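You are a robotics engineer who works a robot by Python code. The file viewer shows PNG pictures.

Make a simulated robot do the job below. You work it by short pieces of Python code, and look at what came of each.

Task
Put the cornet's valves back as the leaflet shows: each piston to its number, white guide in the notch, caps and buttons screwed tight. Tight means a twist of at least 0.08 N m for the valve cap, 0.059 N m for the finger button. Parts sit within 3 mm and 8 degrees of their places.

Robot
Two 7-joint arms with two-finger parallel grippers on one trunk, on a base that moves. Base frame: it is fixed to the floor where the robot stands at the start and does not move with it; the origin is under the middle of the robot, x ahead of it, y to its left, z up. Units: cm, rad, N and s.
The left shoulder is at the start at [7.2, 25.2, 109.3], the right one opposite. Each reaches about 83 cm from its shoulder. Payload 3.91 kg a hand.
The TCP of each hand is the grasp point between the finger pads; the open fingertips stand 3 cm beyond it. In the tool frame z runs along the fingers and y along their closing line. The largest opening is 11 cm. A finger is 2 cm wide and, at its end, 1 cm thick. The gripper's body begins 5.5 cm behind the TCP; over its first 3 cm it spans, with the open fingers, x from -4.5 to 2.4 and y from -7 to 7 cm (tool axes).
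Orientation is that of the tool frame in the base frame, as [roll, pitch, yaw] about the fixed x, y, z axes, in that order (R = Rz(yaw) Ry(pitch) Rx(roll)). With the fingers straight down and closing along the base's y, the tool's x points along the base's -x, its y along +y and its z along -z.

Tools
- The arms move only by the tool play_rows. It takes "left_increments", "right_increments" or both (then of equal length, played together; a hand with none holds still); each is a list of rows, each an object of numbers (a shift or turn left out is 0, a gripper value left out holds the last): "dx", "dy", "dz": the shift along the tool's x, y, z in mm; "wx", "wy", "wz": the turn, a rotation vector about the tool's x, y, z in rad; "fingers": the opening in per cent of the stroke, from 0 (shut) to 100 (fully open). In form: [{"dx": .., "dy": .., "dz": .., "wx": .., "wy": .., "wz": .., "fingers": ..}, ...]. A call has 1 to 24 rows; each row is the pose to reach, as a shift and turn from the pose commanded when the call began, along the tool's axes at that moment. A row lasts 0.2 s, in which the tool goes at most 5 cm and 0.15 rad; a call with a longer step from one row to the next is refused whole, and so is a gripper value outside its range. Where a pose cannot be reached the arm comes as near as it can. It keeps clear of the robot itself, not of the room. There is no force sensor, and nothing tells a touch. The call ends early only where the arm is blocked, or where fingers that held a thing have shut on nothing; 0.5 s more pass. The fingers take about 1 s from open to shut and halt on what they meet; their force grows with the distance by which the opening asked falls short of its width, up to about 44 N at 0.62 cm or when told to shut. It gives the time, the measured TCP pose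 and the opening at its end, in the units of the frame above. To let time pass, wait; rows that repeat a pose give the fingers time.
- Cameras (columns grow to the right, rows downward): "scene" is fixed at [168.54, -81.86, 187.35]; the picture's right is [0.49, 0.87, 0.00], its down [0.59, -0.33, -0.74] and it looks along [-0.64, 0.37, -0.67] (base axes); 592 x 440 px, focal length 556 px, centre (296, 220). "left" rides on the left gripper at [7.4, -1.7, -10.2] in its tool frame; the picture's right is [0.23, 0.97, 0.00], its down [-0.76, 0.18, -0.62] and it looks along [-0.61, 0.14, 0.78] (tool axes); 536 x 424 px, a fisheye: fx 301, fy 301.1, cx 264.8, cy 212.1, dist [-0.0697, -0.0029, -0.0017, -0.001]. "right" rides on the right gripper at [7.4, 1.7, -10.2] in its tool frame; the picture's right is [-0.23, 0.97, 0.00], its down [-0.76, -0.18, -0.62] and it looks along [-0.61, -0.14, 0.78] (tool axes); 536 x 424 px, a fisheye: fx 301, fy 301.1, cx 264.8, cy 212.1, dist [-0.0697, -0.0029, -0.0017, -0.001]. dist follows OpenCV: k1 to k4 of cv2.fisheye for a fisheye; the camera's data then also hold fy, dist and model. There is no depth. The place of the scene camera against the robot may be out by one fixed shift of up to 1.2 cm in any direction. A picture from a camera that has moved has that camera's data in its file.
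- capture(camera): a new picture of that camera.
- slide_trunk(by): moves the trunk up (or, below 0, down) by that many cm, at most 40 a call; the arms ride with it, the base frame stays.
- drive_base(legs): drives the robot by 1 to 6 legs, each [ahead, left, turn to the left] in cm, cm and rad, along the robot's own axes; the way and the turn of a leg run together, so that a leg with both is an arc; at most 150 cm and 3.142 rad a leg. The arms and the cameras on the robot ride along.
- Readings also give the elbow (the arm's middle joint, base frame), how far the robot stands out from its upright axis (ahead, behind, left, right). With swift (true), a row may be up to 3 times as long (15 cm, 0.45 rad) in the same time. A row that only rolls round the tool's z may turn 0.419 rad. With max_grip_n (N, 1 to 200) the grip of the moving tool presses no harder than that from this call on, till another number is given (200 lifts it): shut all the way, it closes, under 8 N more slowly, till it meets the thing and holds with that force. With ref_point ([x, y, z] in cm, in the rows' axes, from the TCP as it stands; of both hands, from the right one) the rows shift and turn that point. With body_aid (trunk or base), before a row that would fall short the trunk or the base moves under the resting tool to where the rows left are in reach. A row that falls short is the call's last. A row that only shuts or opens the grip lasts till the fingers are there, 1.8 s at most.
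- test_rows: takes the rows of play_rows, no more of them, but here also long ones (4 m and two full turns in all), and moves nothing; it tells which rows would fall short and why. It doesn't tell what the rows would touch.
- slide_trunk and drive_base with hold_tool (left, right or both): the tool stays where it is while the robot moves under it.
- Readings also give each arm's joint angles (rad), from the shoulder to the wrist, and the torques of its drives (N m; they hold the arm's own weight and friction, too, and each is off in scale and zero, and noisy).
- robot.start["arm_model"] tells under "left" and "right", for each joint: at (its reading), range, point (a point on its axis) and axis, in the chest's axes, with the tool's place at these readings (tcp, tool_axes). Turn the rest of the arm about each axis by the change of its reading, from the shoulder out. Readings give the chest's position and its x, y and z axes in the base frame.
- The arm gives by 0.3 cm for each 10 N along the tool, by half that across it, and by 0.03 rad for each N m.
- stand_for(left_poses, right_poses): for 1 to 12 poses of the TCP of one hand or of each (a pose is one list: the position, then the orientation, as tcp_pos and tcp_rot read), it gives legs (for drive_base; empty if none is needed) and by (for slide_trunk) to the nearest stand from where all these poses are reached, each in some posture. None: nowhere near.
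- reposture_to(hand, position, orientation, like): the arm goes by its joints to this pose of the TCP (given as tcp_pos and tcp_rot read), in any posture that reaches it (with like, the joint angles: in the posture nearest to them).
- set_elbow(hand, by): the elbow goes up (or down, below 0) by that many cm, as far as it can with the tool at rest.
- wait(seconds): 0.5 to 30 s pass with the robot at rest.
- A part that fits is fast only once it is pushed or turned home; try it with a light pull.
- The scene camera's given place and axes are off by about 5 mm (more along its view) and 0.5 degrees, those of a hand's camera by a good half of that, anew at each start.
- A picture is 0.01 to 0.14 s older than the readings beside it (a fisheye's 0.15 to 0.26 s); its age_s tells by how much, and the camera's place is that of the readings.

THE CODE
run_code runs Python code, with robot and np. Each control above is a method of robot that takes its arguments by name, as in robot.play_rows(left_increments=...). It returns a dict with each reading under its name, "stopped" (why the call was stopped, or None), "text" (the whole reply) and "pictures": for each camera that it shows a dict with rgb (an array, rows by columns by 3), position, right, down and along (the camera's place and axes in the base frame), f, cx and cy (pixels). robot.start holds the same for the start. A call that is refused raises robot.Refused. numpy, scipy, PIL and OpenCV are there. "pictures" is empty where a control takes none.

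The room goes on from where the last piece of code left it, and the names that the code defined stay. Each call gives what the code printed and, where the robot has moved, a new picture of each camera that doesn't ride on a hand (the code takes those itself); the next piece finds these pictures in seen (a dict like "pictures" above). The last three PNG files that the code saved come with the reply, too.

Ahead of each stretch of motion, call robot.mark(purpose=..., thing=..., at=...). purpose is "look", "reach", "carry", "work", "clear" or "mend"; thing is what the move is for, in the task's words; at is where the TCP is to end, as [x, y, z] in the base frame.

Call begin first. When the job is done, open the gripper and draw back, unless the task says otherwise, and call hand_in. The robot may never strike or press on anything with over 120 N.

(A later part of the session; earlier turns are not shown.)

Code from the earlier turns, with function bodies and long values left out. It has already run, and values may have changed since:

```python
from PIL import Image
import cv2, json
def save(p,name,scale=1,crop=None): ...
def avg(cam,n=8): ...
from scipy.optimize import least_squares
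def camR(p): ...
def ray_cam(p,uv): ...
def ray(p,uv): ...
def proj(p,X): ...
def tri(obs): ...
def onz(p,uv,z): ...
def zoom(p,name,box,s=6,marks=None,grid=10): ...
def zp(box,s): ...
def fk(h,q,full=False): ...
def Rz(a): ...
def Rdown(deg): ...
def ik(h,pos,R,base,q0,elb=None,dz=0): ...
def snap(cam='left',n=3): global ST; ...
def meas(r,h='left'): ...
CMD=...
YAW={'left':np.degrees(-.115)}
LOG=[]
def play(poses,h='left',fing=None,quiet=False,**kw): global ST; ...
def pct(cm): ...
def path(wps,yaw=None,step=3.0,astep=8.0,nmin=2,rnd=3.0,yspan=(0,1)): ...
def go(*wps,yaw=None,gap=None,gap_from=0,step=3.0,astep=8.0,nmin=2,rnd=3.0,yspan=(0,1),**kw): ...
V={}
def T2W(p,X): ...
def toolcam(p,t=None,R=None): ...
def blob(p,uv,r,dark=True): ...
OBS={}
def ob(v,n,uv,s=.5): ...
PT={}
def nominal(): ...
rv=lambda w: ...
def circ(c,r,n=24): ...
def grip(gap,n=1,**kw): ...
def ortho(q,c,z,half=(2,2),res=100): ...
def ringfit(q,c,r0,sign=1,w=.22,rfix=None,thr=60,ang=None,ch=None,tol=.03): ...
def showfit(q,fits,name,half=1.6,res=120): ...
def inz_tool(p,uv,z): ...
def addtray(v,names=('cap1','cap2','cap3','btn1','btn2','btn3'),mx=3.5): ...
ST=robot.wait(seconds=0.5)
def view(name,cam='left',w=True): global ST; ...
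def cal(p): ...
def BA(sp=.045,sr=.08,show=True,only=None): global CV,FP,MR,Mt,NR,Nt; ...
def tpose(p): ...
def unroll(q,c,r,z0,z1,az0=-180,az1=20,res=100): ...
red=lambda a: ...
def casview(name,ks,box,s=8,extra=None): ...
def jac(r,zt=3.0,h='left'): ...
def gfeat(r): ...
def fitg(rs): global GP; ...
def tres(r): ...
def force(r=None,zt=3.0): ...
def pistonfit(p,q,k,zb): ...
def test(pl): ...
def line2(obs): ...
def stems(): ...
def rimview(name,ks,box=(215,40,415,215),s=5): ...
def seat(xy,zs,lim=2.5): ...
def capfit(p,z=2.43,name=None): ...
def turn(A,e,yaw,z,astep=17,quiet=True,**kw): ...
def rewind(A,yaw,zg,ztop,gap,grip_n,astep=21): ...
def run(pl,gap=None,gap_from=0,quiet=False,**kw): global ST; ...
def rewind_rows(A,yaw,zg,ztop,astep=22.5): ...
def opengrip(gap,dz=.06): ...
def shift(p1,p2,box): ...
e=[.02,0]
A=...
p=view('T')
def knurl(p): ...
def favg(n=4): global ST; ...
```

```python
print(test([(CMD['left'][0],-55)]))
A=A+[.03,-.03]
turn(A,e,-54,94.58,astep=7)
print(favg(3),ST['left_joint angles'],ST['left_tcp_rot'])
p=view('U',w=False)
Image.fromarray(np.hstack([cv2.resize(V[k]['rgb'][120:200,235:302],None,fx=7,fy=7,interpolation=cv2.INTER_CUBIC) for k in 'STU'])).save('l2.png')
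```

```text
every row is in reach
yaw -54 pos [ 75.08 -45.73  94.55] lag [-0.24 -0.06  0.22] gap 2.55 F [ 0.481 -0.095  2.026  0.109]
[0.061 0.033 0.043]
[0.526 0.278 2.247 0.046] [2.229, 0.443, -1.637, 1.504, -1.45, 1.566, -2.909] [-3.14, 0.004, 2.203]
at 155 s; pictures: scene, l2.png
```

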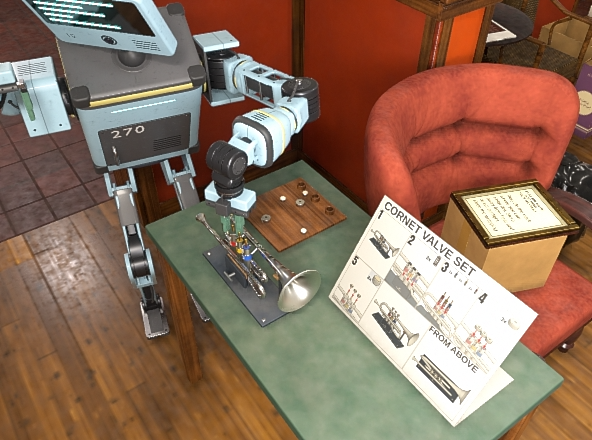

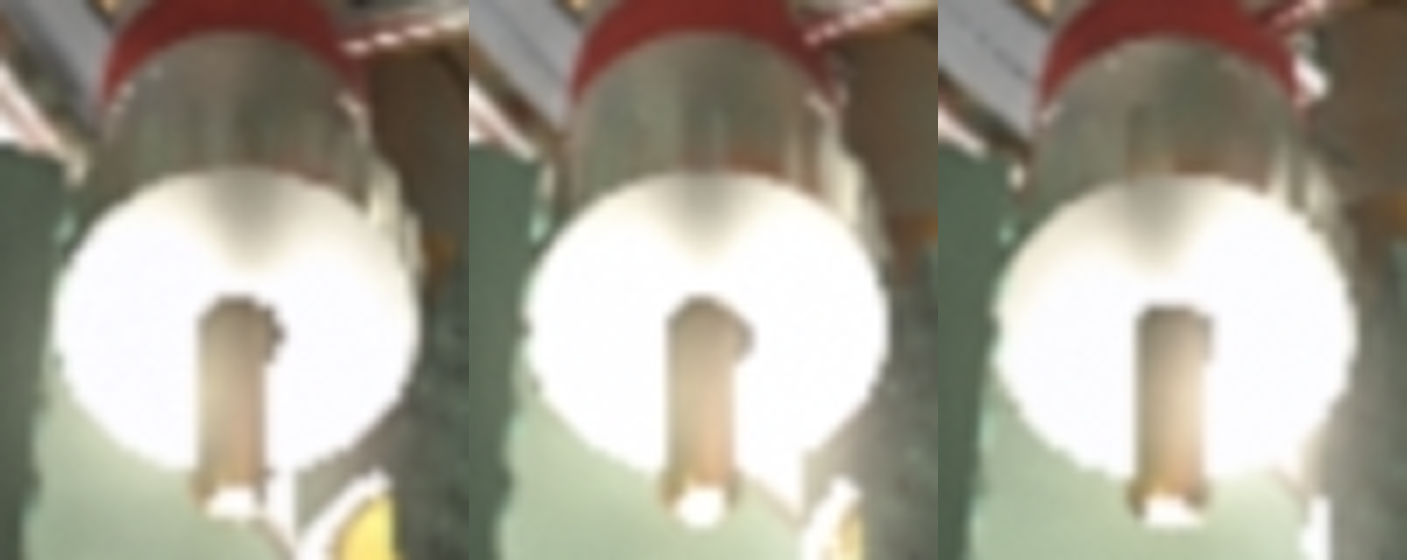

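```python
opengrip(3.3,.15)
A=np.array([75.09,-45.76])
run([(np.r_[A,94.73],-46),(np.r_[A,94.73],-24),(np.r_[A,94.73],-2),(np.r_[A,94.73],20),(np.r_[A,94.6],27),(np.r_[A,94.45],34),(np.r_[A,94.35],40)])
p=view('V'); print(force(),capfit(p,2.45))
grip(0,max_grip_n=28,quiet=True); print(ST['left_finger_gap'],force())
e=[0,0]; ks=['V']
for yw in [34,28,22]:
    turn(A,e,yw,94.35,astep=8); F=force(); view('V%d'%yw); print(force()); ks.append('V%d'%yw)
    if F[3]>.17: break
Image.fromarray(np.hstack([cv2.resize(V[k]['rgb'][115:200,238:300],None,fx=6,fy=6,interpolation=cv2.INTER_CUBIC) for k in ks])).save('l2.png')
```

```text
open 3.31 [ 0.054 -0.353 -0.697  0.004]
t 157.4 pos [ 75.   -45.86  94.41] err [-0.09 -0.1   0.06] rot [0.15 0.05 0.03] gap 3.31 
   q [2.276, 0.435, -1.714, 1.504, -1.405, 1.517, -1.272] F [ 0.59  -0.263 -0.649 -0.046]
  rest [75.01, -45.84, 94.43] gap 3.31 tq [18.13, 0.16, 8.09, -0.76, -0.01, -0.2, -0.27]
[ 0.105 -0.093  0.206  0.04 ] [-0.028  0.027  1.268]
2.62 [-2.338  1.225  0.428  0.018]
yaw 34 pos [ 75.   -45.82  94.42] lag [ 0.14 -0.04  0.3 ] gap 2.58 F [-0.284  0.031  1.788  0.169]
  rest [75.0, -45.82, 94.42] gap 2.57 tq [17.2, -0.93, 7.32, -0.94, 0.07, -0.15, -0.36]
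[ 0.465 -0.143  2.189  0.119]
yaw 28 pos [ 74.93 -45.73  94.36] lag [0.05 0.09 0.68] gap 2.55 F [-0.511 -0.913  2.853  0.438]
  rest [74.93, -45.73, 94.36] gap 2.55 tq [17.09, -0.84, 7.2, -0.74, 0.01, 0.01, -0.61]
[ 0.537 -0.884  2.25   0.368]
at 161 s; pictures: scene, l2.png
```

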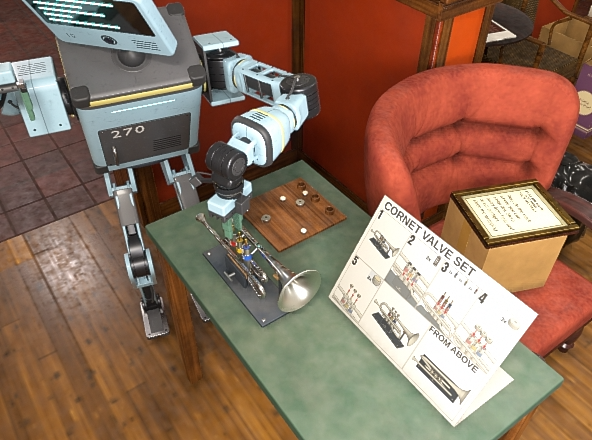

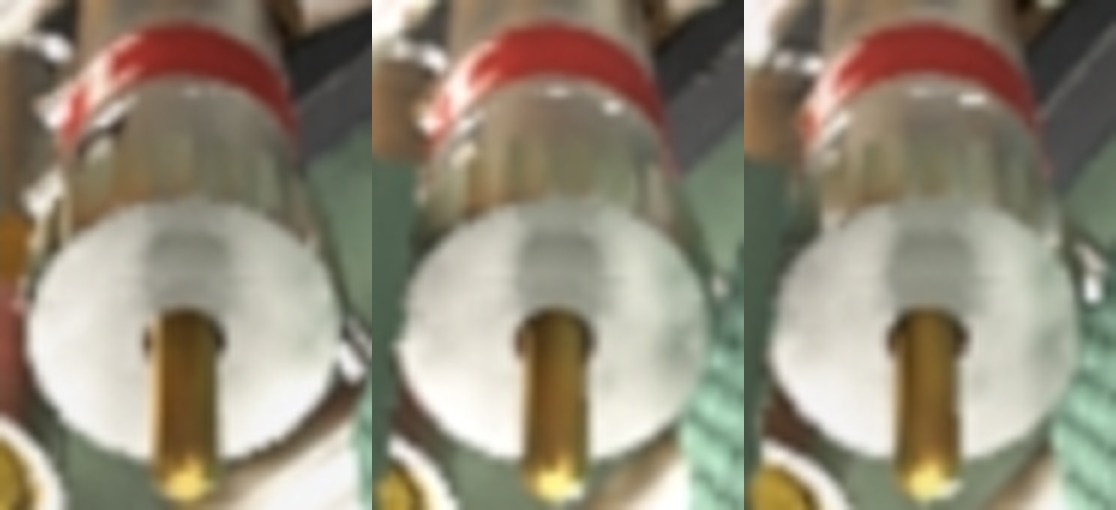

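```python
robot.mark(purpose='clear',thing='valve cap',at=[75.1,-45.8,99])
opengrip(3.4,.05)
c=PT['cap1']
robot.mark(purpose='reach',thing='valve cap',at=[float(c[0]),float(c[1]),82.6])
pl=path([[*A,101.5],[64,-32.5,98],[*c[:2],90],[*c[:2],83.4]],yaw=170,step=3.6,rnd=3.5,yspan=(.14,.92))
print(len(pl),test(pl))
run(pl,gap=3.8,gap_from=5)
p=view('W'); q=cal(p); addtray('W',['cap1','cap3','btn3','btn1'])
zoom(p,'l2.png',(215,105,325,215),7,marks=proj(q,np.r_[circ(c,.31,8),circ(c,1.27)]))
t,Rt=q['T']; ec=inz_tool(p,OBS[('W','cap1')][0],t[2]-80.11); print(ec)
```

```text
open 3.35 [ 0.156 -0.193 -0.453  0.029]
23 every row is in reach
t 166.8 pos [ 62.76 -30.77  83.4 ] err [ 0.077 -0.04   0.   ] rot [-0.15  0.32 -0.08] gap 3.79 
   q [2.267, 0.965, -1.995, 2.162, -1.648, 1.281, 1.127] F [-0.444  0.001  0.711 -0.007]
  rest [62.77, -30.77, 83.43] gap 3.79 tq [13.06, -0.93, 7.54, 0.4, -0.01, -0.16, -0.26]
cap1 [-0.7 -2.1]; cap3 [-0.7 -1.4]; btn1 [-0.8 -1.7]; [ 0.071 -0.074  3.324]
at 167 s; pictures: scene, l2.png
```

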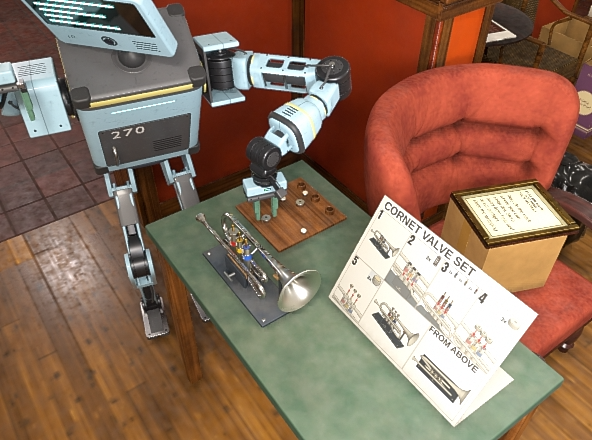

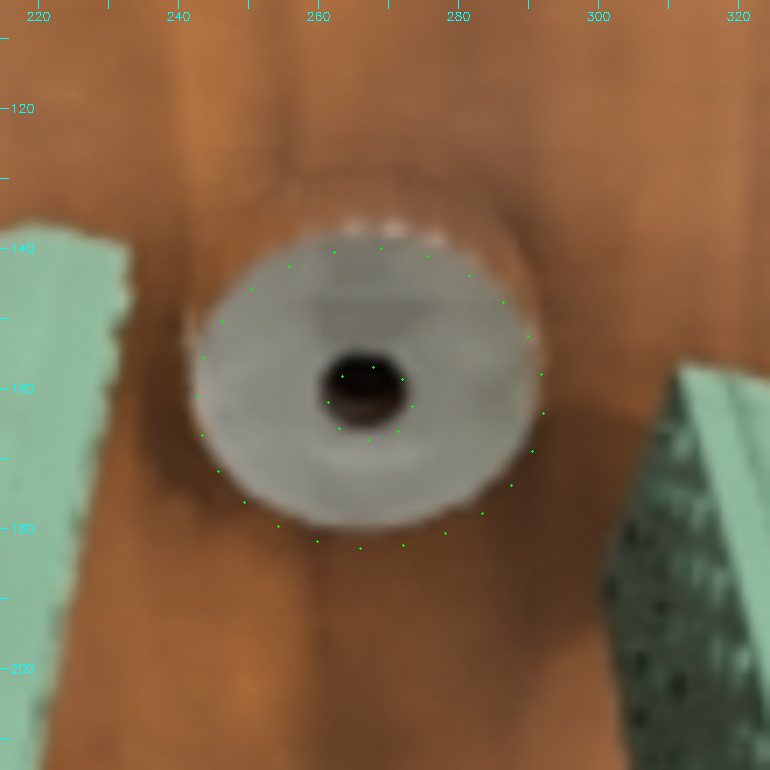

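```python
tp=CMD['left'][0]+Rt@[ec[0]+.03,ec[1],0]; tp[2]=82.6
run([(tp+[0,0,.3],170,3.8),(tp,170,3.4),(tp,170,0)],max_grip_n=15)
assert 2.5<ST['left_finger_gap']<2.75
p=view('X',w=False); addtray('X',['cap3','btn1']); zc=cal(p)['T'][0][2]-80.11; print(zc,capfit(p,zc),inz_tool(p,blob(p,(268,169),10),zc))
c=PT['c3']+[0,.05,0]
robot.mark(purpose='carry',thing='valve cap',at=[float(c[0]),float(c[1]),94.6])
pl=path([[*tp[:2],95],[75,-39,101.5],[*c[:2],101.5],[*c[:2],99.0]],yaw=280,step=3.5,rnd=4,yspan=(.06,.95))
print(test(pl)); run(pl)
p,q,t,Rt=rimview('Y',['c2','c3'],box=(140,70,320,205),s=6)
```

```text
t 168.8 pos [ 62.91 -30.79  82.6 ] err [ 0.115 -0.115  0.   ] rot [-0.15  0.32 -0.08] gap 2.58 
   q [2.246, 0.96, -2.0, 2.147, -1.665, 1.267, 1.122] F [ 0.136 -0.314 -0.126 -0.023]
cap3 [-0.6  0.4]; btn1 [-0.7 -5.4]; 2.5057365492504573 [-0.11  -0.001  1.284] [-0.201  0.016  2.506]
every row is in reach
t 172.5 pos [ 80.92 -45.15  98.84] err [-0.132 -0.034 -0.16 ] rot [ 0.03 -0.15 -0.19] gap 2.58 
   q [2.433, 0.311, -1.895, 1.171, -1.196, 1.501, 2.655] F [-0.339 -0.315 -0.737  0.065]
  rest [80.95, -45.15, 98.89] gap 2.58 tq [19.52, 0.52, 7.05, -2.11, 0.0, -0.17, -0.27]
c2 [-0.048  0.052  0.   ] 61
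c3 [-0.089  0.08   0.   ] 42
true tcp [ 81.086 -45.224  98.95 ] cmd [ 81.052 -45.116  99.   ] F [ 0.25  -0.135 -0.149  0.04 ]
at 173 s; pictures: scene, l2.png
```

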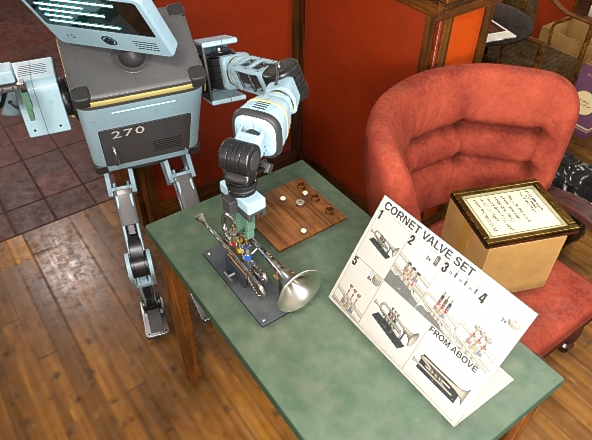

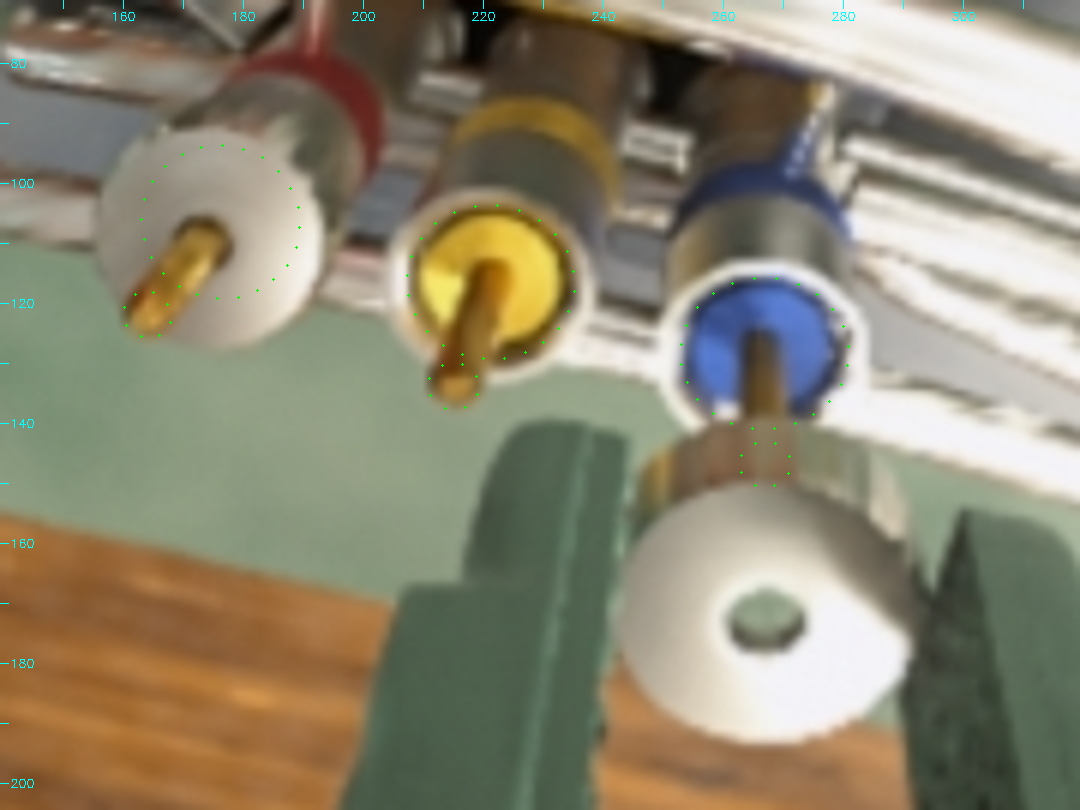

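```python
Y2=zp((140,70),6); eh=inz_tool(p,Y2(767,620),2.47); print(eh,capfit(p,2.52))
eh=np.array([-.15,.005,2.6]); d=PT['s3']-(t+Rt@eh); print(d)
xy=CMD['left'][0][:2]+d[:2]
go([*xy,98.3],[*xy,97.0],step=.8,rnd=.3)
p,q,t,Rt=rimview('Z',['c2'],box=(140,70,320,205),s=6); print(PT['s3']-(t+Rt@eh),PT['c3']-(t+Rt@eh))
```

```text
[-0.165  0.012  2.47 ] [-0.135  0.012  1.261]
[-0.062  0.159 -2.394]
t 174.0 pos [ 81.05 -44.95  97.07] err [0.06  0.008 0.07 ] rot [ 0.07 -0.08 -0.13] gap 2.58 
   q [2.407, 0.321, -1.906, 1.192, -1.215, 1.468, 2.663] F [ 0.031 -0.194  0.434 -0.001]
  rest [81.04, -44.96, 97.08] gap 2.58 tq [19.74, 0.41, 7.06, -2.38, 0.02, -0.14, -0.23]
c2 [0.021 0.125 0.   ] 44
true tcp [ 81.003 -45.089  97.096] cmd [ 80.99  -44.958  97.   ] F [ 0.334 -0.252 -0.451 -0.011]
[ 0.019  0.021 -0.54 ] [ 0.012  0.068 -3.128]
at 175 s; pictures: scene, l2.png
```

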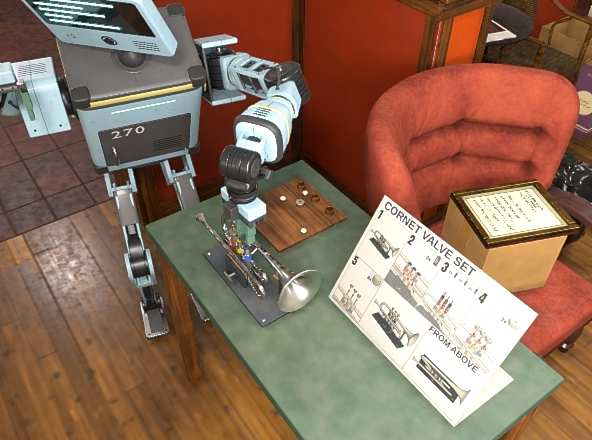

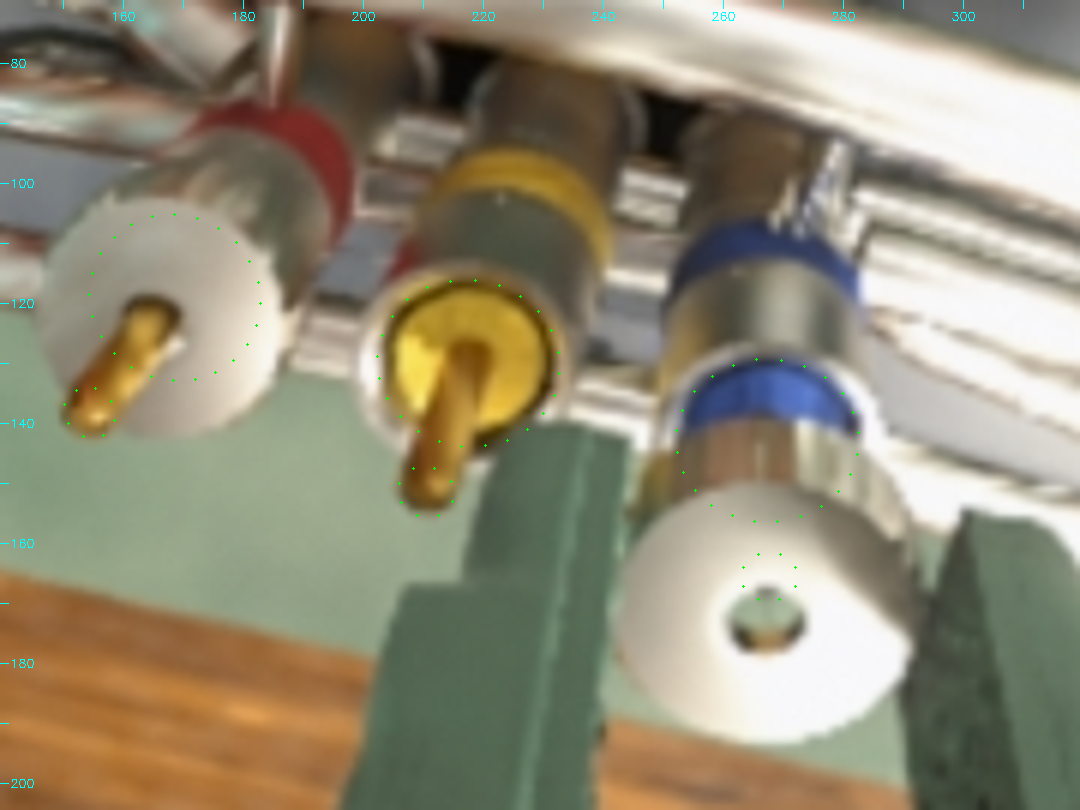

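```python
xy=xy+[.015,.025]
go([*xy,96.3],step=.45,quiet=True); F=force(); print(F); assert F[2]<2.5
xy=xy+[0,.025]
z=seat(xy,[94.85,94.65,94.5],lim=3.5)
p=view('a1'); print(force(),capfit(p,2.52),cal(p)['T'][0]); zoom(p,'l2.png',(140,90,320,225),6)
```

```text
[-0.198 -0.318  0.924 -0.049]
94.85 [80.99, -44.94, 94.75] [ 0.588 -0.416 -0.403 -0.011]
94.65 [81.04, -44.99, 94.66] [ 0.592 -0.245  2.126  0.026]
94.5 [81.04, -44.98, 94.66] [-0.112  0.077  5.194  0.053]
  rest [81.04, -44.98, 94.66] gap 2.59 tq [17.4, -0.33, 5.9, -1.61, 0.07, -0.14, -0.21]
[ 0.522 -0.073  3.999 -0.023] [-0.091  0.029  1.297] [ 80.994 -44.905  94.667]
at 178 s; pictures: scene, l2.png
```

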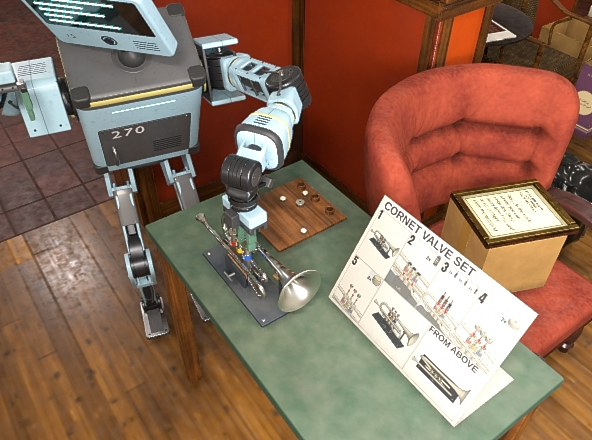

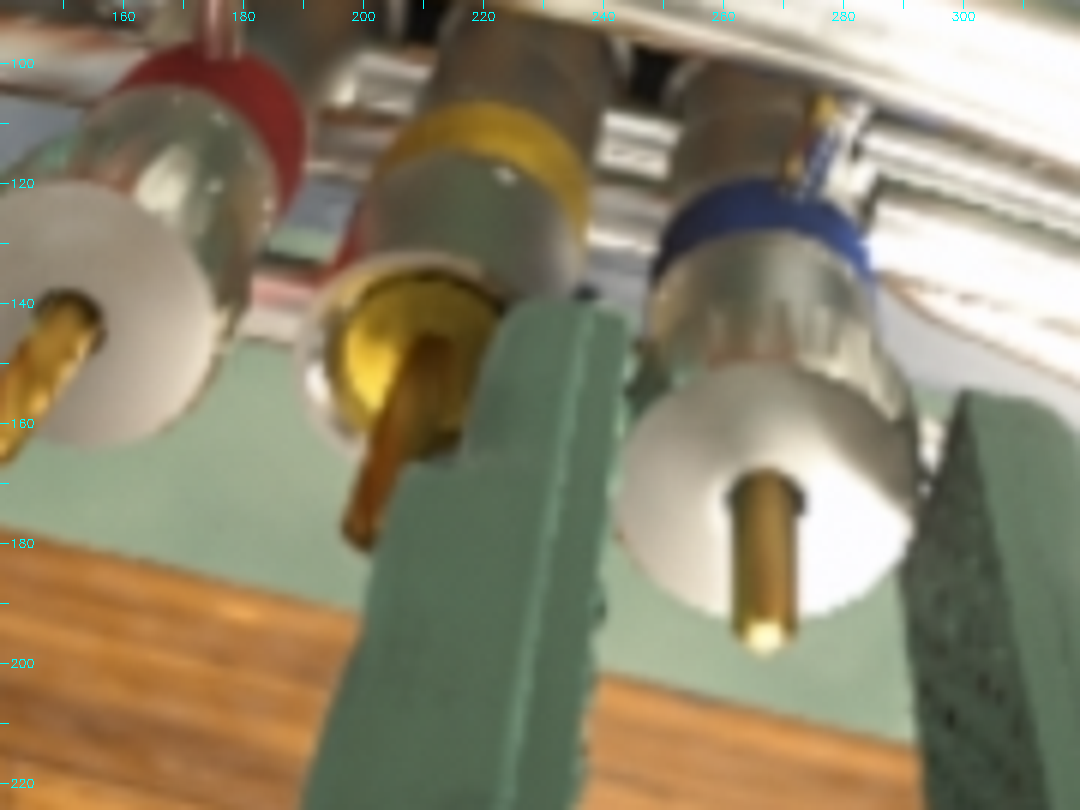

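```python
robot.mark(purpose='work',thing='valve cap',at=[81.05,-45.15,94.5])
e=[-.12,0]; A=CMD['left'][0][:2]+(Rdown(280)@[*e,0])[:2]; print(A)
for yw,z in [(200,94.5),(80,94.49),(-40,94.47)]:
    turn(A,e,yw,z,astep=17); F=force()
    assert abs(F[3])<.15 and np.linalg.norm(F[:2])<6
    A=A+F[:2]*.008
opengrip(3.5,.13)
A=np.array([81.07,-45.10])
run(rewind_rows(A,230,94.62,97.5))
p=view('b1'); q=cal(p); t,Rt=q['T']; print(t,Rt.T@(PT['c3']-t),capfit(p,t[2]-92.1))
zoom(p,'l2.png',(150,100,330,265),6)
```

```text
[ 81.026 -45.026]
yaw 200 pos [ 81.09 -45.15  94.67] lag [-0.1  -0.16  0.17] gap 2.59 F [ 2.878 -1.429  4.202  0.04 ]
yaw 80 pos [ 80.99 -45.31  94.61] lag [-0.09 -0.19  0.13] gap 2.59 F [ 0.503 -2.857  3.901  0.03 ]
yaw -40 pos [ 80.82 -44.98  94.51] lag [-0.1  -0.07 -0.31] gap 2.59 F [-2.907 -0.601  4.198  0.096]
open 3.49 [-0.836  0.121  1.241 -0.044]
t 187.5 pos [ 81.06 -45.19  94.56] err [-0.01 -0.09 -0.06] rot [-0.21 -0.17  0.25] gap 3.49 
   q [2.353, 0.323, -1.892, 1.197, -1.257, 1.44, 1.806] F [ 0.193  0.201  0.412 -0.016]
  rest [81.04, -45.2, 94.57] gap 3.49 tq [19.71, 0.16, 7.21, -1.93, -0.02, -0.14, -0.26]
[ 81.076 -45.184  94.555] [ 0.004 -0.043  3.187] [ 0.026 -0.11   1.306]
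at 188 s; pictures: scene, l2.png
```

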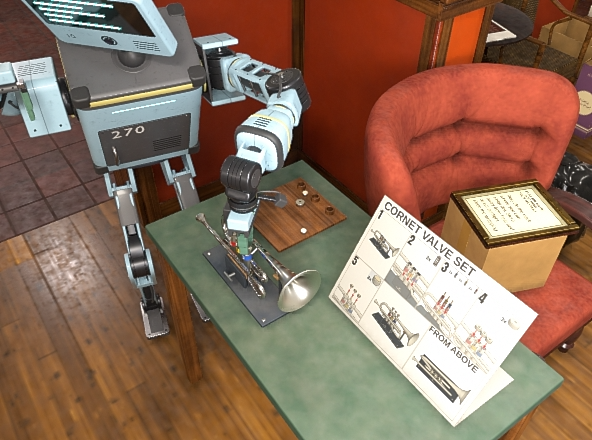

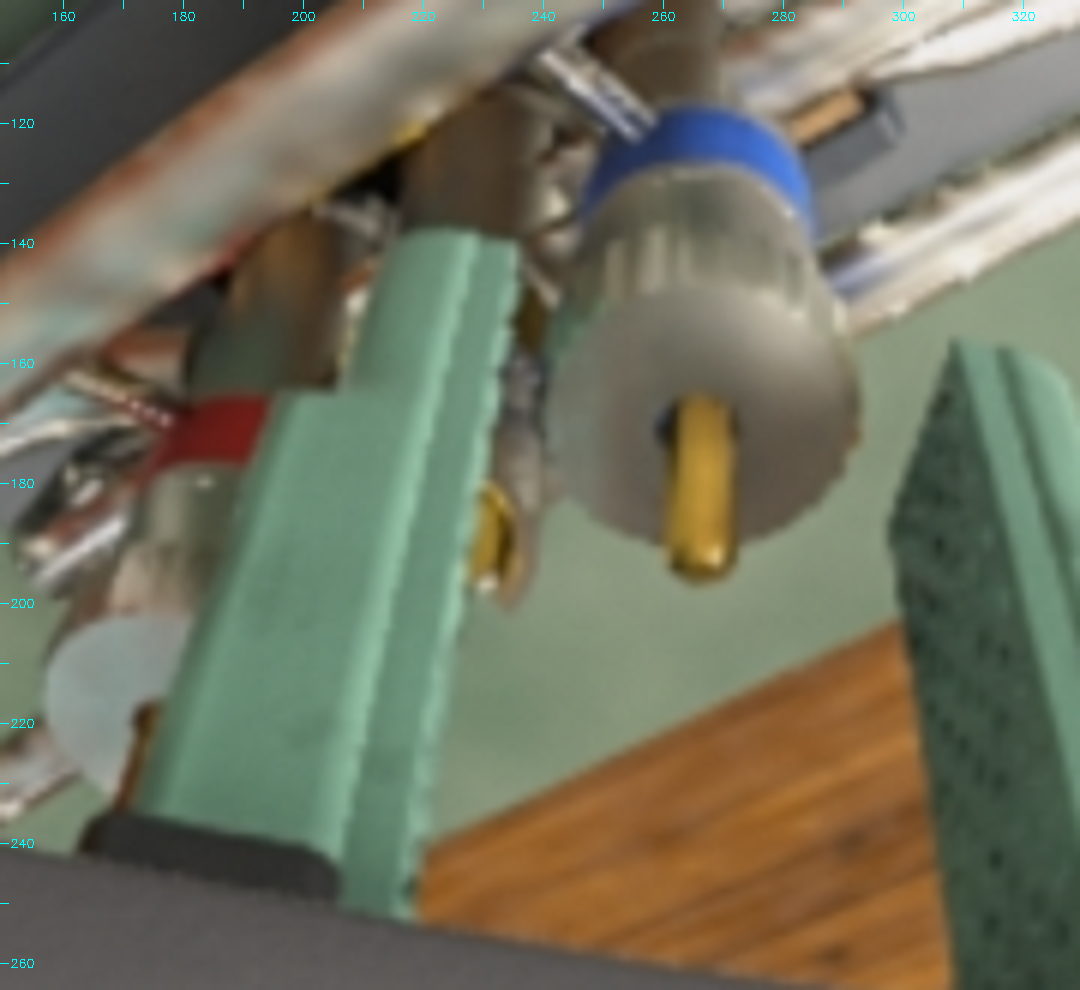

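```python
A=A+[-.05,.04]; e=[0,0]
def close(A,z,n): run([(np.r_[A,z],YAW['left'],0)]*2,max_grip_n=n,quiet=True); print('grip',ST['left_finger_gap'],force())
close(A,94.64,14)
turn(A,e,222,94.76,astep=8); assert force()[2]<-1.8
turn(A,e,214,94.63,astep=8)
def stroke(segs):
    global A
    for yw,z in segs:
        turn(A,e,yw,z,astep=18); F=force()
        assert abs(F[3])<.16 and np.linalg.norm(F[:2])<6.5
        A=A+F[:2]*.008
stroke([(130,94.62),(-40,94.59)])
opengrip(3.5,.04)
run(rewind_rows(A,230,94.62,97.5))
grip(0,max_grip_n=14,quiet=True); print(ST['left_finger_gap'],force()); A=A+force()[:2]*.012
stroke([(130,94.61),(-40,94.59)])
opengrip(3.5,.04)
run(rewind_rows(A,230,94.60,97.5))
p=view('b2'); q=cal(p); t,Rt=q['T']; print(t,Rt.T@(PT['c3']-t),capfit(p,t[2]-91.96))
zoom(p,'l2.png',(150,100,330,265),6)
```

```text
grip 2.61 [ 0.044 -0.226  0.213  0.006]
yaw 222 pos [ 80.87 -45.08  94.53] lag [-0.18  0.07 -0.  ] gap 2.6 F [ 0.14  -0.595 -3.924  0.038]
yaw 214 pos [ 80.87 -45.08  94.53] lag [-0.14  0.04 -0.2 ] gap 2.6 F [-0.387 -0.267 -3.227 -0.021]
yaw 130 pos [ 80.87 -45.1   94.51] lag [-0.14  0.08 -0.19] gap 2.61 F [-0.724 -0.951 -5.534 -0.051]
yaw -40 pos [ 80.82 -45.07  94.5 ] lag [-0.17 -0.15 -0.31] gap 2.6 F [ 1.934 -1.926 -5.46   0.062]
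open 3.48 [-0.014 -0.067  0.591 -0.01 ]
t 199.6 pos [ 80.93 -44.87  94.52] err [-0.1    0.213 -0.1  ] rot [-0.11  0.05 -0.1 ] gap 3.48 
   q [2.381, 0.323, -1.941, 1.211, -1.216, 1.414, 1.798] F [ 0.674 -0.319 -1.017 -0.041]
2.55 [ 1.7   -1.381  0.263 -0.039]
yaw 130 pos [ 80.99 -45.22  94.56] lag [-0.1   0.03 -0.13] gap 2.54 F [-0.03  -0.217  0.042 -0.03 ]
yaw -40 pos [ 80.95 -45.21  94.53] lag [0.14 0.03 0.03] gap 2.54 F [-0.102 -0.234  0.376  0.052]
open 3.56 [ 0.377 -0.21   0.051 -0.023]
t 209.1 pos [ 80.94 -45.21  94.61] err [-0.109 -0.107  0.01 ] rot [ 0.07 -0.01  0.13] gap 3.56 
   q [2.4, 0.307, -1.979, 1.201, -1.183, 1.395, 1.792] F [ 0.41  -0.284 -0.298  0.046]
  rest [80.95, -45.18, 94.62] gap 3.56 tq [19.34, 0.59, 7.04, -2.28, 0.0, -0.14, -0.28]
[ 80.983 -45.154  94.592] [0.041 0.062 3.224] [ 0.105 -0.02   1.303]
at 210 s; pictures: scene, l2.png
```

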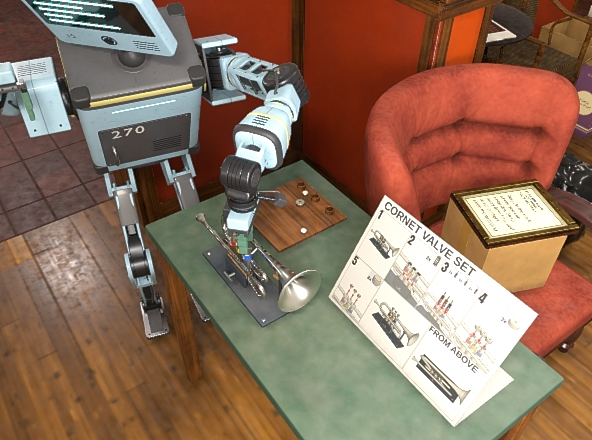

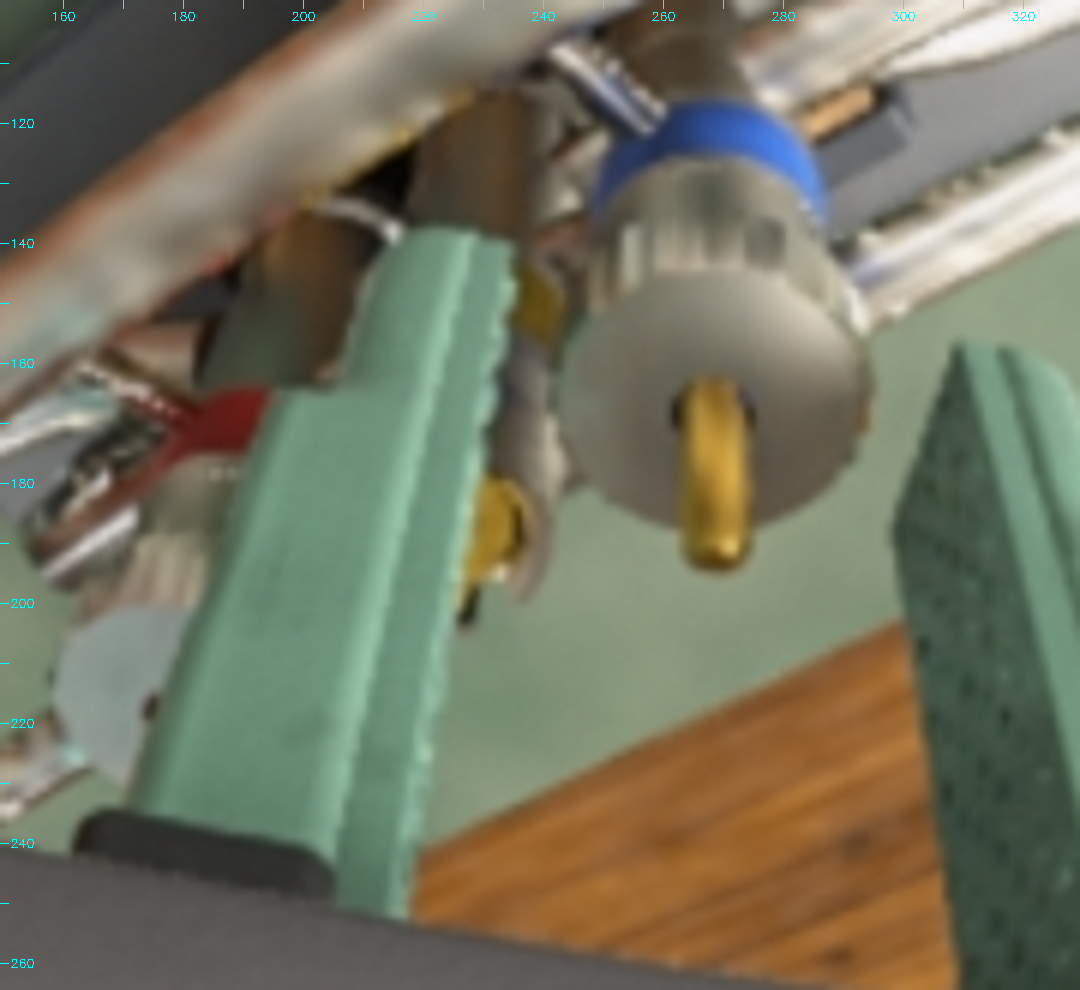

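```python
A=A+[.035,.035]
close(A,94.58,17); A=A+force()[:2]*.012; e=[.02,0]
def tighten(yaws,z,lim=.16):
    global A
    for yw in yaws:
        turn(A,e,yw,z,astep=18); F=force()
        if F[3]>lim or np.linalg.norm(F[:2])>7: return True
        A=A+F[:2]*.005
    return False
tighten([130,50,35,24,16,8,2,-4,-10,-16,-22,-28,-34,-40],94.57)
print(favg(2))
```

```text
grip 2.51 [ 0.411 -0.153 -0.141  0.033]
yaw 130 pos [ 81.03 -45.14  94.56] lag [0.02 0.06 0.1 ] gap 2.56 F [ 0.19   0.136  0.603 -0.044]
yaw 50 pos [ 81.02 -45.09  94.49] lag [ 0.02 -0.06  0.05] gap 2.59 F [ 0.28  -0.603 -0.074  0.101]
yaw 35 pos [ 81.06 -45.11  94.51] lag [-0.06  0.03 -0.07] gap 2.54 F [ 0.585 -0.676 -0.098  0.225]
[0.073 0.043]
[0.399 0.035 0.068 0.058]
at 216 s; pictures: scene
```

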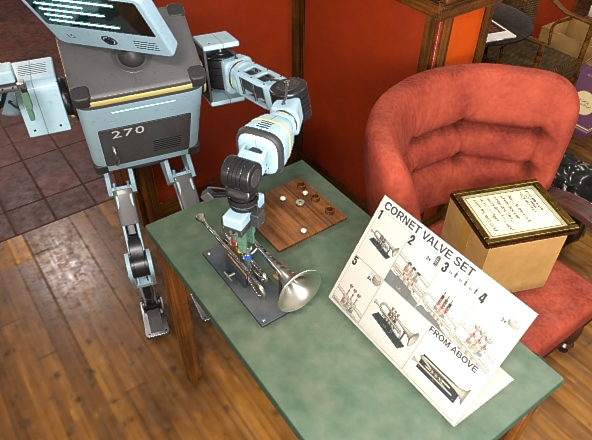

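```python
turn(A,e,27,94.57,astep=8,max_grip_n=25)
print(favg(1))
```

```text
yaw 27 pos [ 81.17 -44.91  94.61] lag [-0.03 -0.02  0.36] gap 2.53 F [ 0.382 -0.209  0.289  0.223]
[0.208]
[ 0.429 -0.118  0.458  0.208]
at 217 s; pictures: scene
```

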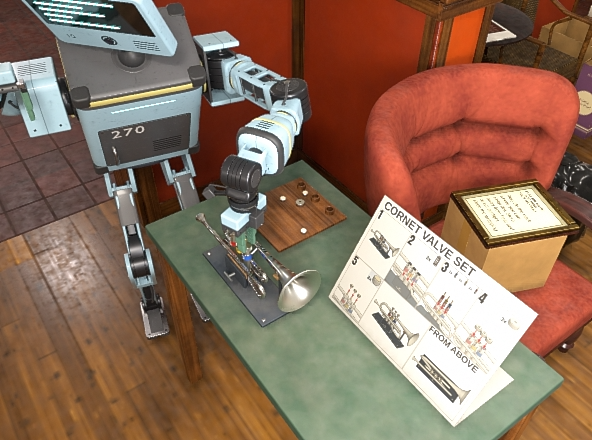

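```python
robot.mark(purpose='clear',thing='valve cap',at=[81.1,-45.1,99])
opengrip(3.4,.05)
c=PT['cap3']
robot.mark(purpose='reach',thing='valve cap',at=[float(c[0]),float(c[1]),82.5])
pl=path([[*A,101.5],[63,-21,98],[*c[:2],90],[*c[:2],83.4]],yaw=110,step=3.8,rnd=3.5,yspan=(.15,.9))
print(len(pl),test(pl))
run(pl,gap=3.7,gap_from=5)
p=view('c1v'); q=cal(p); addtray('c1v',['cap3','btn3','btn1'])
zoom(p,'l2.png',(165,55,395,255),5,marks=proj(q,np.r_[circ(c,.31,8),circ(c,1.27)]))
t,Rt=q['T']; ec=inz_tool(p,OBS[('c1v','cap3')][0],t[2]-80.11); print(ec,t-CMD['left'][0])
```

```text
open 3.34 [ 0.219 -0.208  0.343  0.046]
18 every row is in reach
t 221.8 pos [ 61.49 -18.82  83.26] err [ 0.066 -0.015 -0.14 ] rot [ 0.17  0.03 -0.36] gap 3.65 
   q [2.272, 1.337, -2.002, 2.183, -1.693, 1.337, -0.26] F [ 0.282 -0.279 -0.819  0.019]
  rest [61.48, -18.83, 83.31] gap 3.65 tq [9.61, -1.44, 7.43, 0.64, 0.03, -0.14, -0.25]
cap3 [0.2 0.5]; btn1 [0.3 0.9]; [-0.102  0.073  3.24 ] [ 0.067 -0.046 -0.05 ]
at 222 s; pictures: scene, l2.png
```

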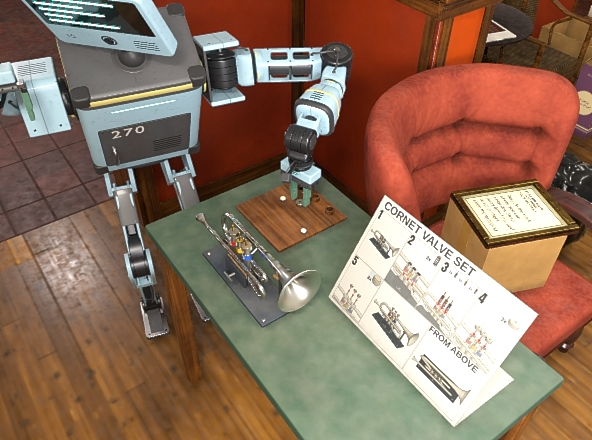

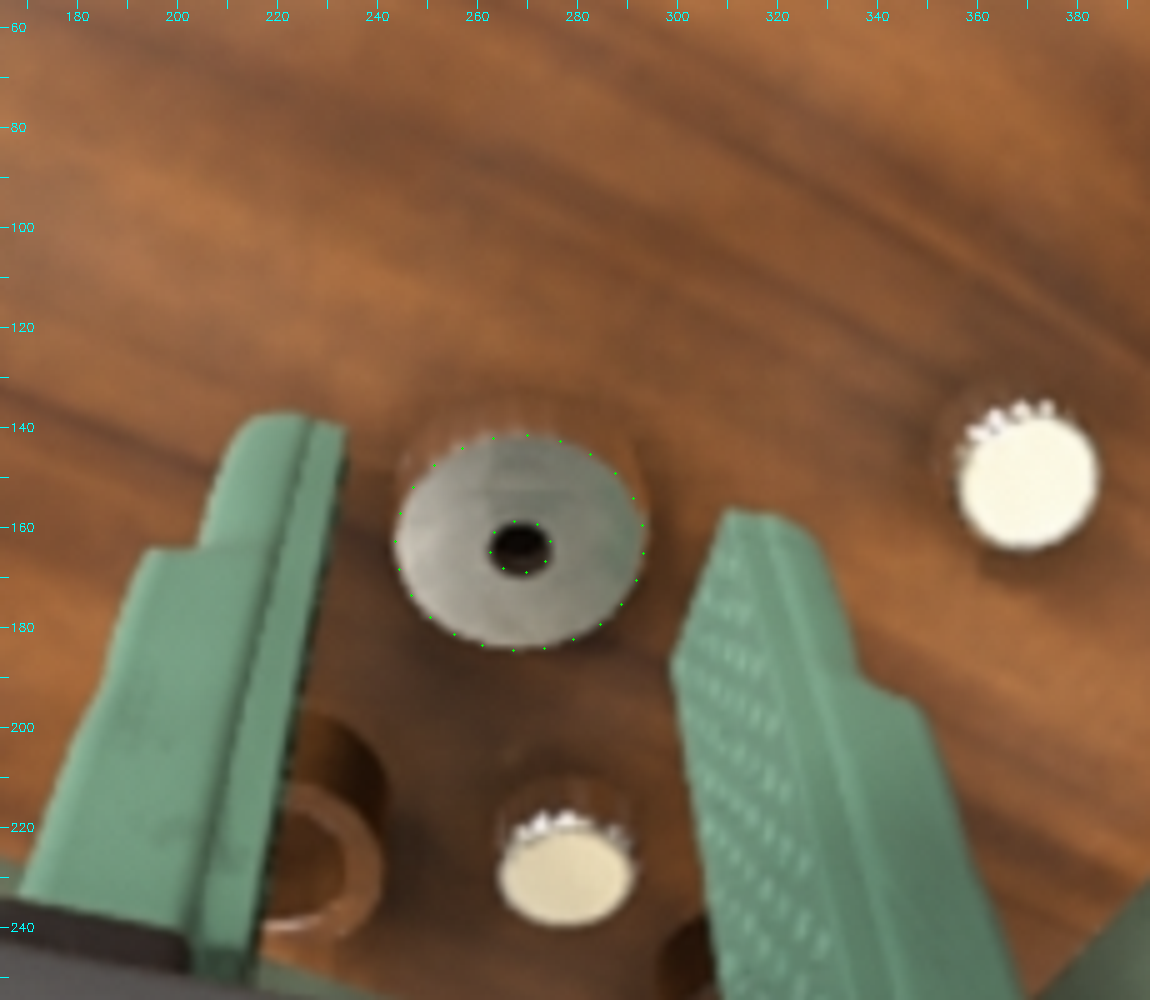

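```python
tp=CMD['left'][0]+Rt@[ec[0]*.65,ec[1]*.65,0]; tp[2]=82.47
run([(tp+[0,0,.35],110,3.7),(tp,110,3.4),(tp,110,0)],max_grip_n=15)
assert 2.5<ST['left_finger_gap']<2.75
p=view('c2v',w=False); addtray('c2v',['btn1']); zc=cal(p)['T'][0][2]-80.11; print(zc,capfit(p,zc),inz_tool(p,blob(p,(268,169),10),zc))
c=PT['c2']+[0,.03,0]
robot.mark(purpose='carry',thing='valve cap',at=[float(c[0]),float(c[1]),94.5])
pl=path([[*tp[:2],95],[73,-36,101.5],[*c[:2],101.5],[*c[:2],99.3]],yaw=217,step=3.6,rnd=4,yspan=(.06,.95))
run(pl)
p,q,t,Rt=rimview('c3v',['c2'],box=(180,50,360,205),s=6)
```

```text
t 223.8 pos [ 61.27 -18.92  82.44] err [-0.087 -0.162 -0.03 ] rot [0.12 0.01 0.04] gap 2.63 
   q [2.251, 1.335, -2.007, 2.182, -1.71, 1.316, -0.248] F [ 0.208 -0.226  0.414  0.021]
btn1 [0.9 0.5]; 2.344722433650233 [ 0.036 -0.023  1.27 ] [-0.012  0.004  2.345]
t 227.7 pos [ 77.97 -45.51  99.23] err [-0.092 -0.06  -0.07 ] rot [-0.05 -0.18 -0.16] gap 2.63 
   q [2.429, 0.375, -1.834, 1.339, -1.239, 1.511, 1.67] F [-0.291 -0.041 -0.318 -0.013]
  rest [77.97, -45.52, 99.26] gap 2.63 tq [18.46, -0.16, 7.49, -1.89, -0.04, -0.21, -0.24]
c2 [0.095 0.021 0.   ] 57
true tcp [ 77.892 -45.491  99.274] cmd [ 78.062 -45.45   99.3  ] F [-0.024 -0.054  0.384  0.014]
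at 228 s; pictures: scene, l2.png
```

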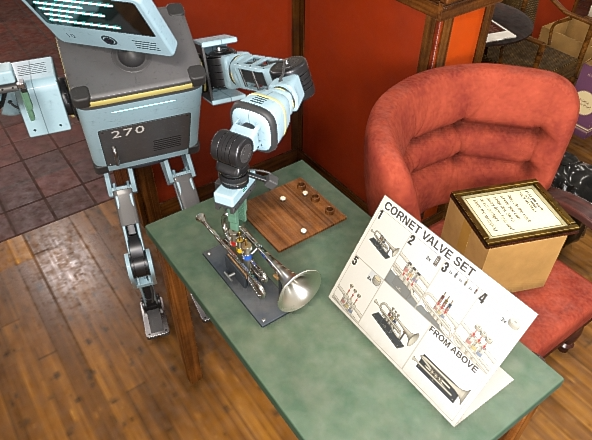

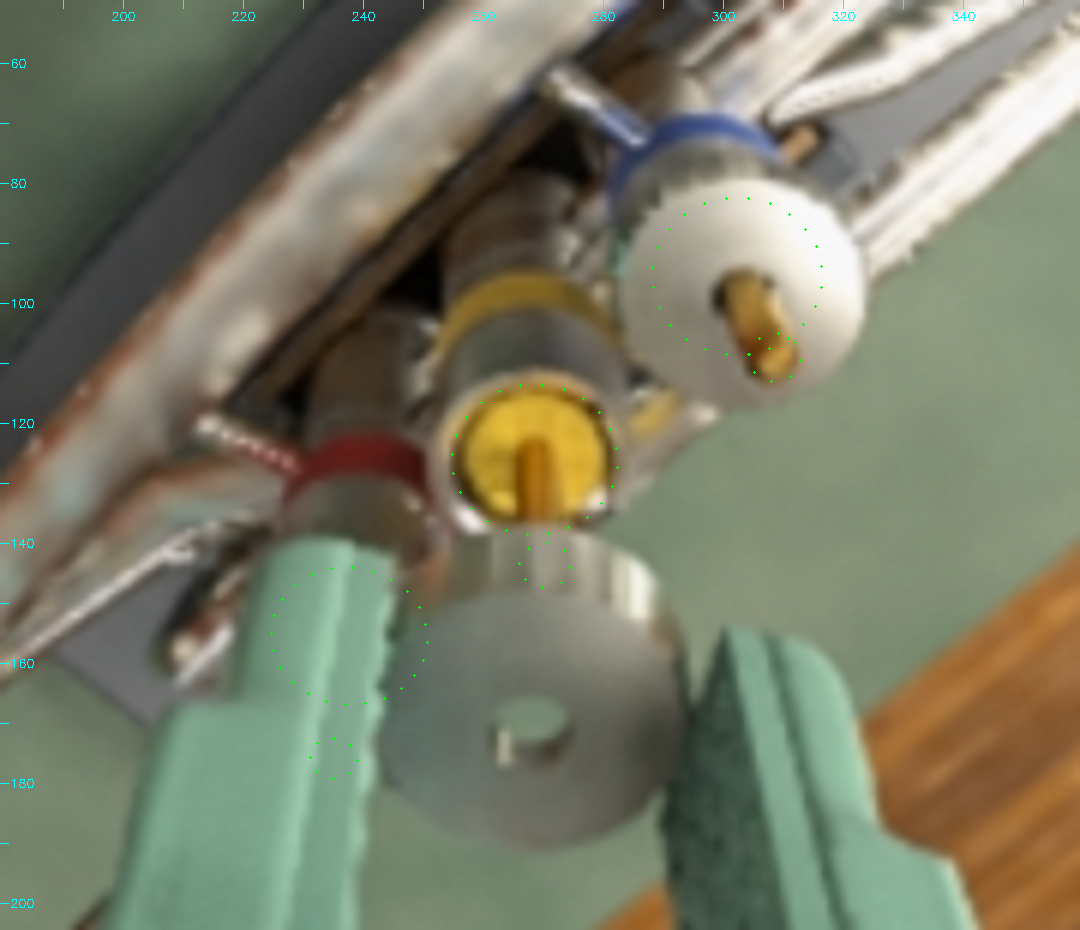

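```python
def discfit(q,c,r0=1.27,ang=np.arange(0,360,4),w=.2):
    c=np.array(c,float)
    for it in range(2):
        rs=np.arange(r0-w,r0+w,.01); pts=[]
        for t_ in np.radians(ang):
            X=c+np.c_[rs*np.cos(t_),rs*np.sin(t_),0*rs]; uv=proj(q,X).astype(np.float32)
            s=cv2.remap(q['rgb'].astype(np.float32),uv[None,:,0],uv[None,:,1],cv2.INTER_CUBIC)[0]; dd=np.linalg.norm(s[8:]-s[:-8],axis=1); k=dd.argmax()
            if dd[k]>25 and 0<k<len(dd)-1: pts.append(X[k+4,:2])
        pts=np.array(pts); s=least_squares(lambda x:np.linalg.norm(pts-x[:2],axis=1)-x[2],[c[0],c[1],r0],loss='cauchy',f_scale=.02); c[:2]=s.x[:2]
    inl=abs(s.fun)<.03; return c,s.x[2],int(inl.sum()),pts[inl]
f=discfit(q,[*PT['c3'][:2]+[.09,.02],91.88]); K3=f[0]-(q['T'][0]-t); print(K3,f[1:3])
xy=np.array([78.16,-45.45]); eh=np.array([0,.005,2.5])
go([*xy,98.4],[*xy,96.9],step=.8,rnd=.3)
def capview(name,box=(180,60,360,215)):
    p=view(name); q=cal(p); f=discfit(q,K3); d=f[0]-K3; t,Rt=q['T']; t=t-d; print(d,f[1:3],'true',t,'cmd',CMD['left'][0],force())
    zoom(p,'l2.png',box,6,marks=proj(q,np.vstack([circ(K3+d,f[1])]+[circ(PT[k]+d,.24,8) for k in['s1','s2','s3']]))); return p,q,t,Rt
p,q,t,Rt=capview('c4v'); print(PT['s2']-(t+Rt@eh),PT['c2']-(t+Rt@eh))
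```

```text
[ 80.998 -45.208  91.88 ] (np.float64(1.2800687414084468), 56)
t 229.4 pos [ 78.27 -45.45  96.85] err [ 0.11  0.   -0.05] rot [-0.13 -0.17 -0.27] gap 2.63 
   q [2.393, 0.374, -1.848, 1.344, -1.267, 1.473, 1.672] F [ 0.074 -0.414  0.266 -0.036]
  rest [78.23, -45.41, 96.83] gap 2.63 tq [18.84, -0.07, 7.71, -1.95, -0.03, -0.17, -0.24]
[0.098 0.071 0.   ] (np.float64(1.2686825431266633), 62) true [ 78.112 -45.507  96.862] cmd [ 78.16 -45.45  96.9 ] [ 0.08  -0.199 -0.24   0.008]
[-0.044 -0.033 -0.414] [-0.062  0.038 -2.987]
at 230 s; pictures: scene, l2.png
```

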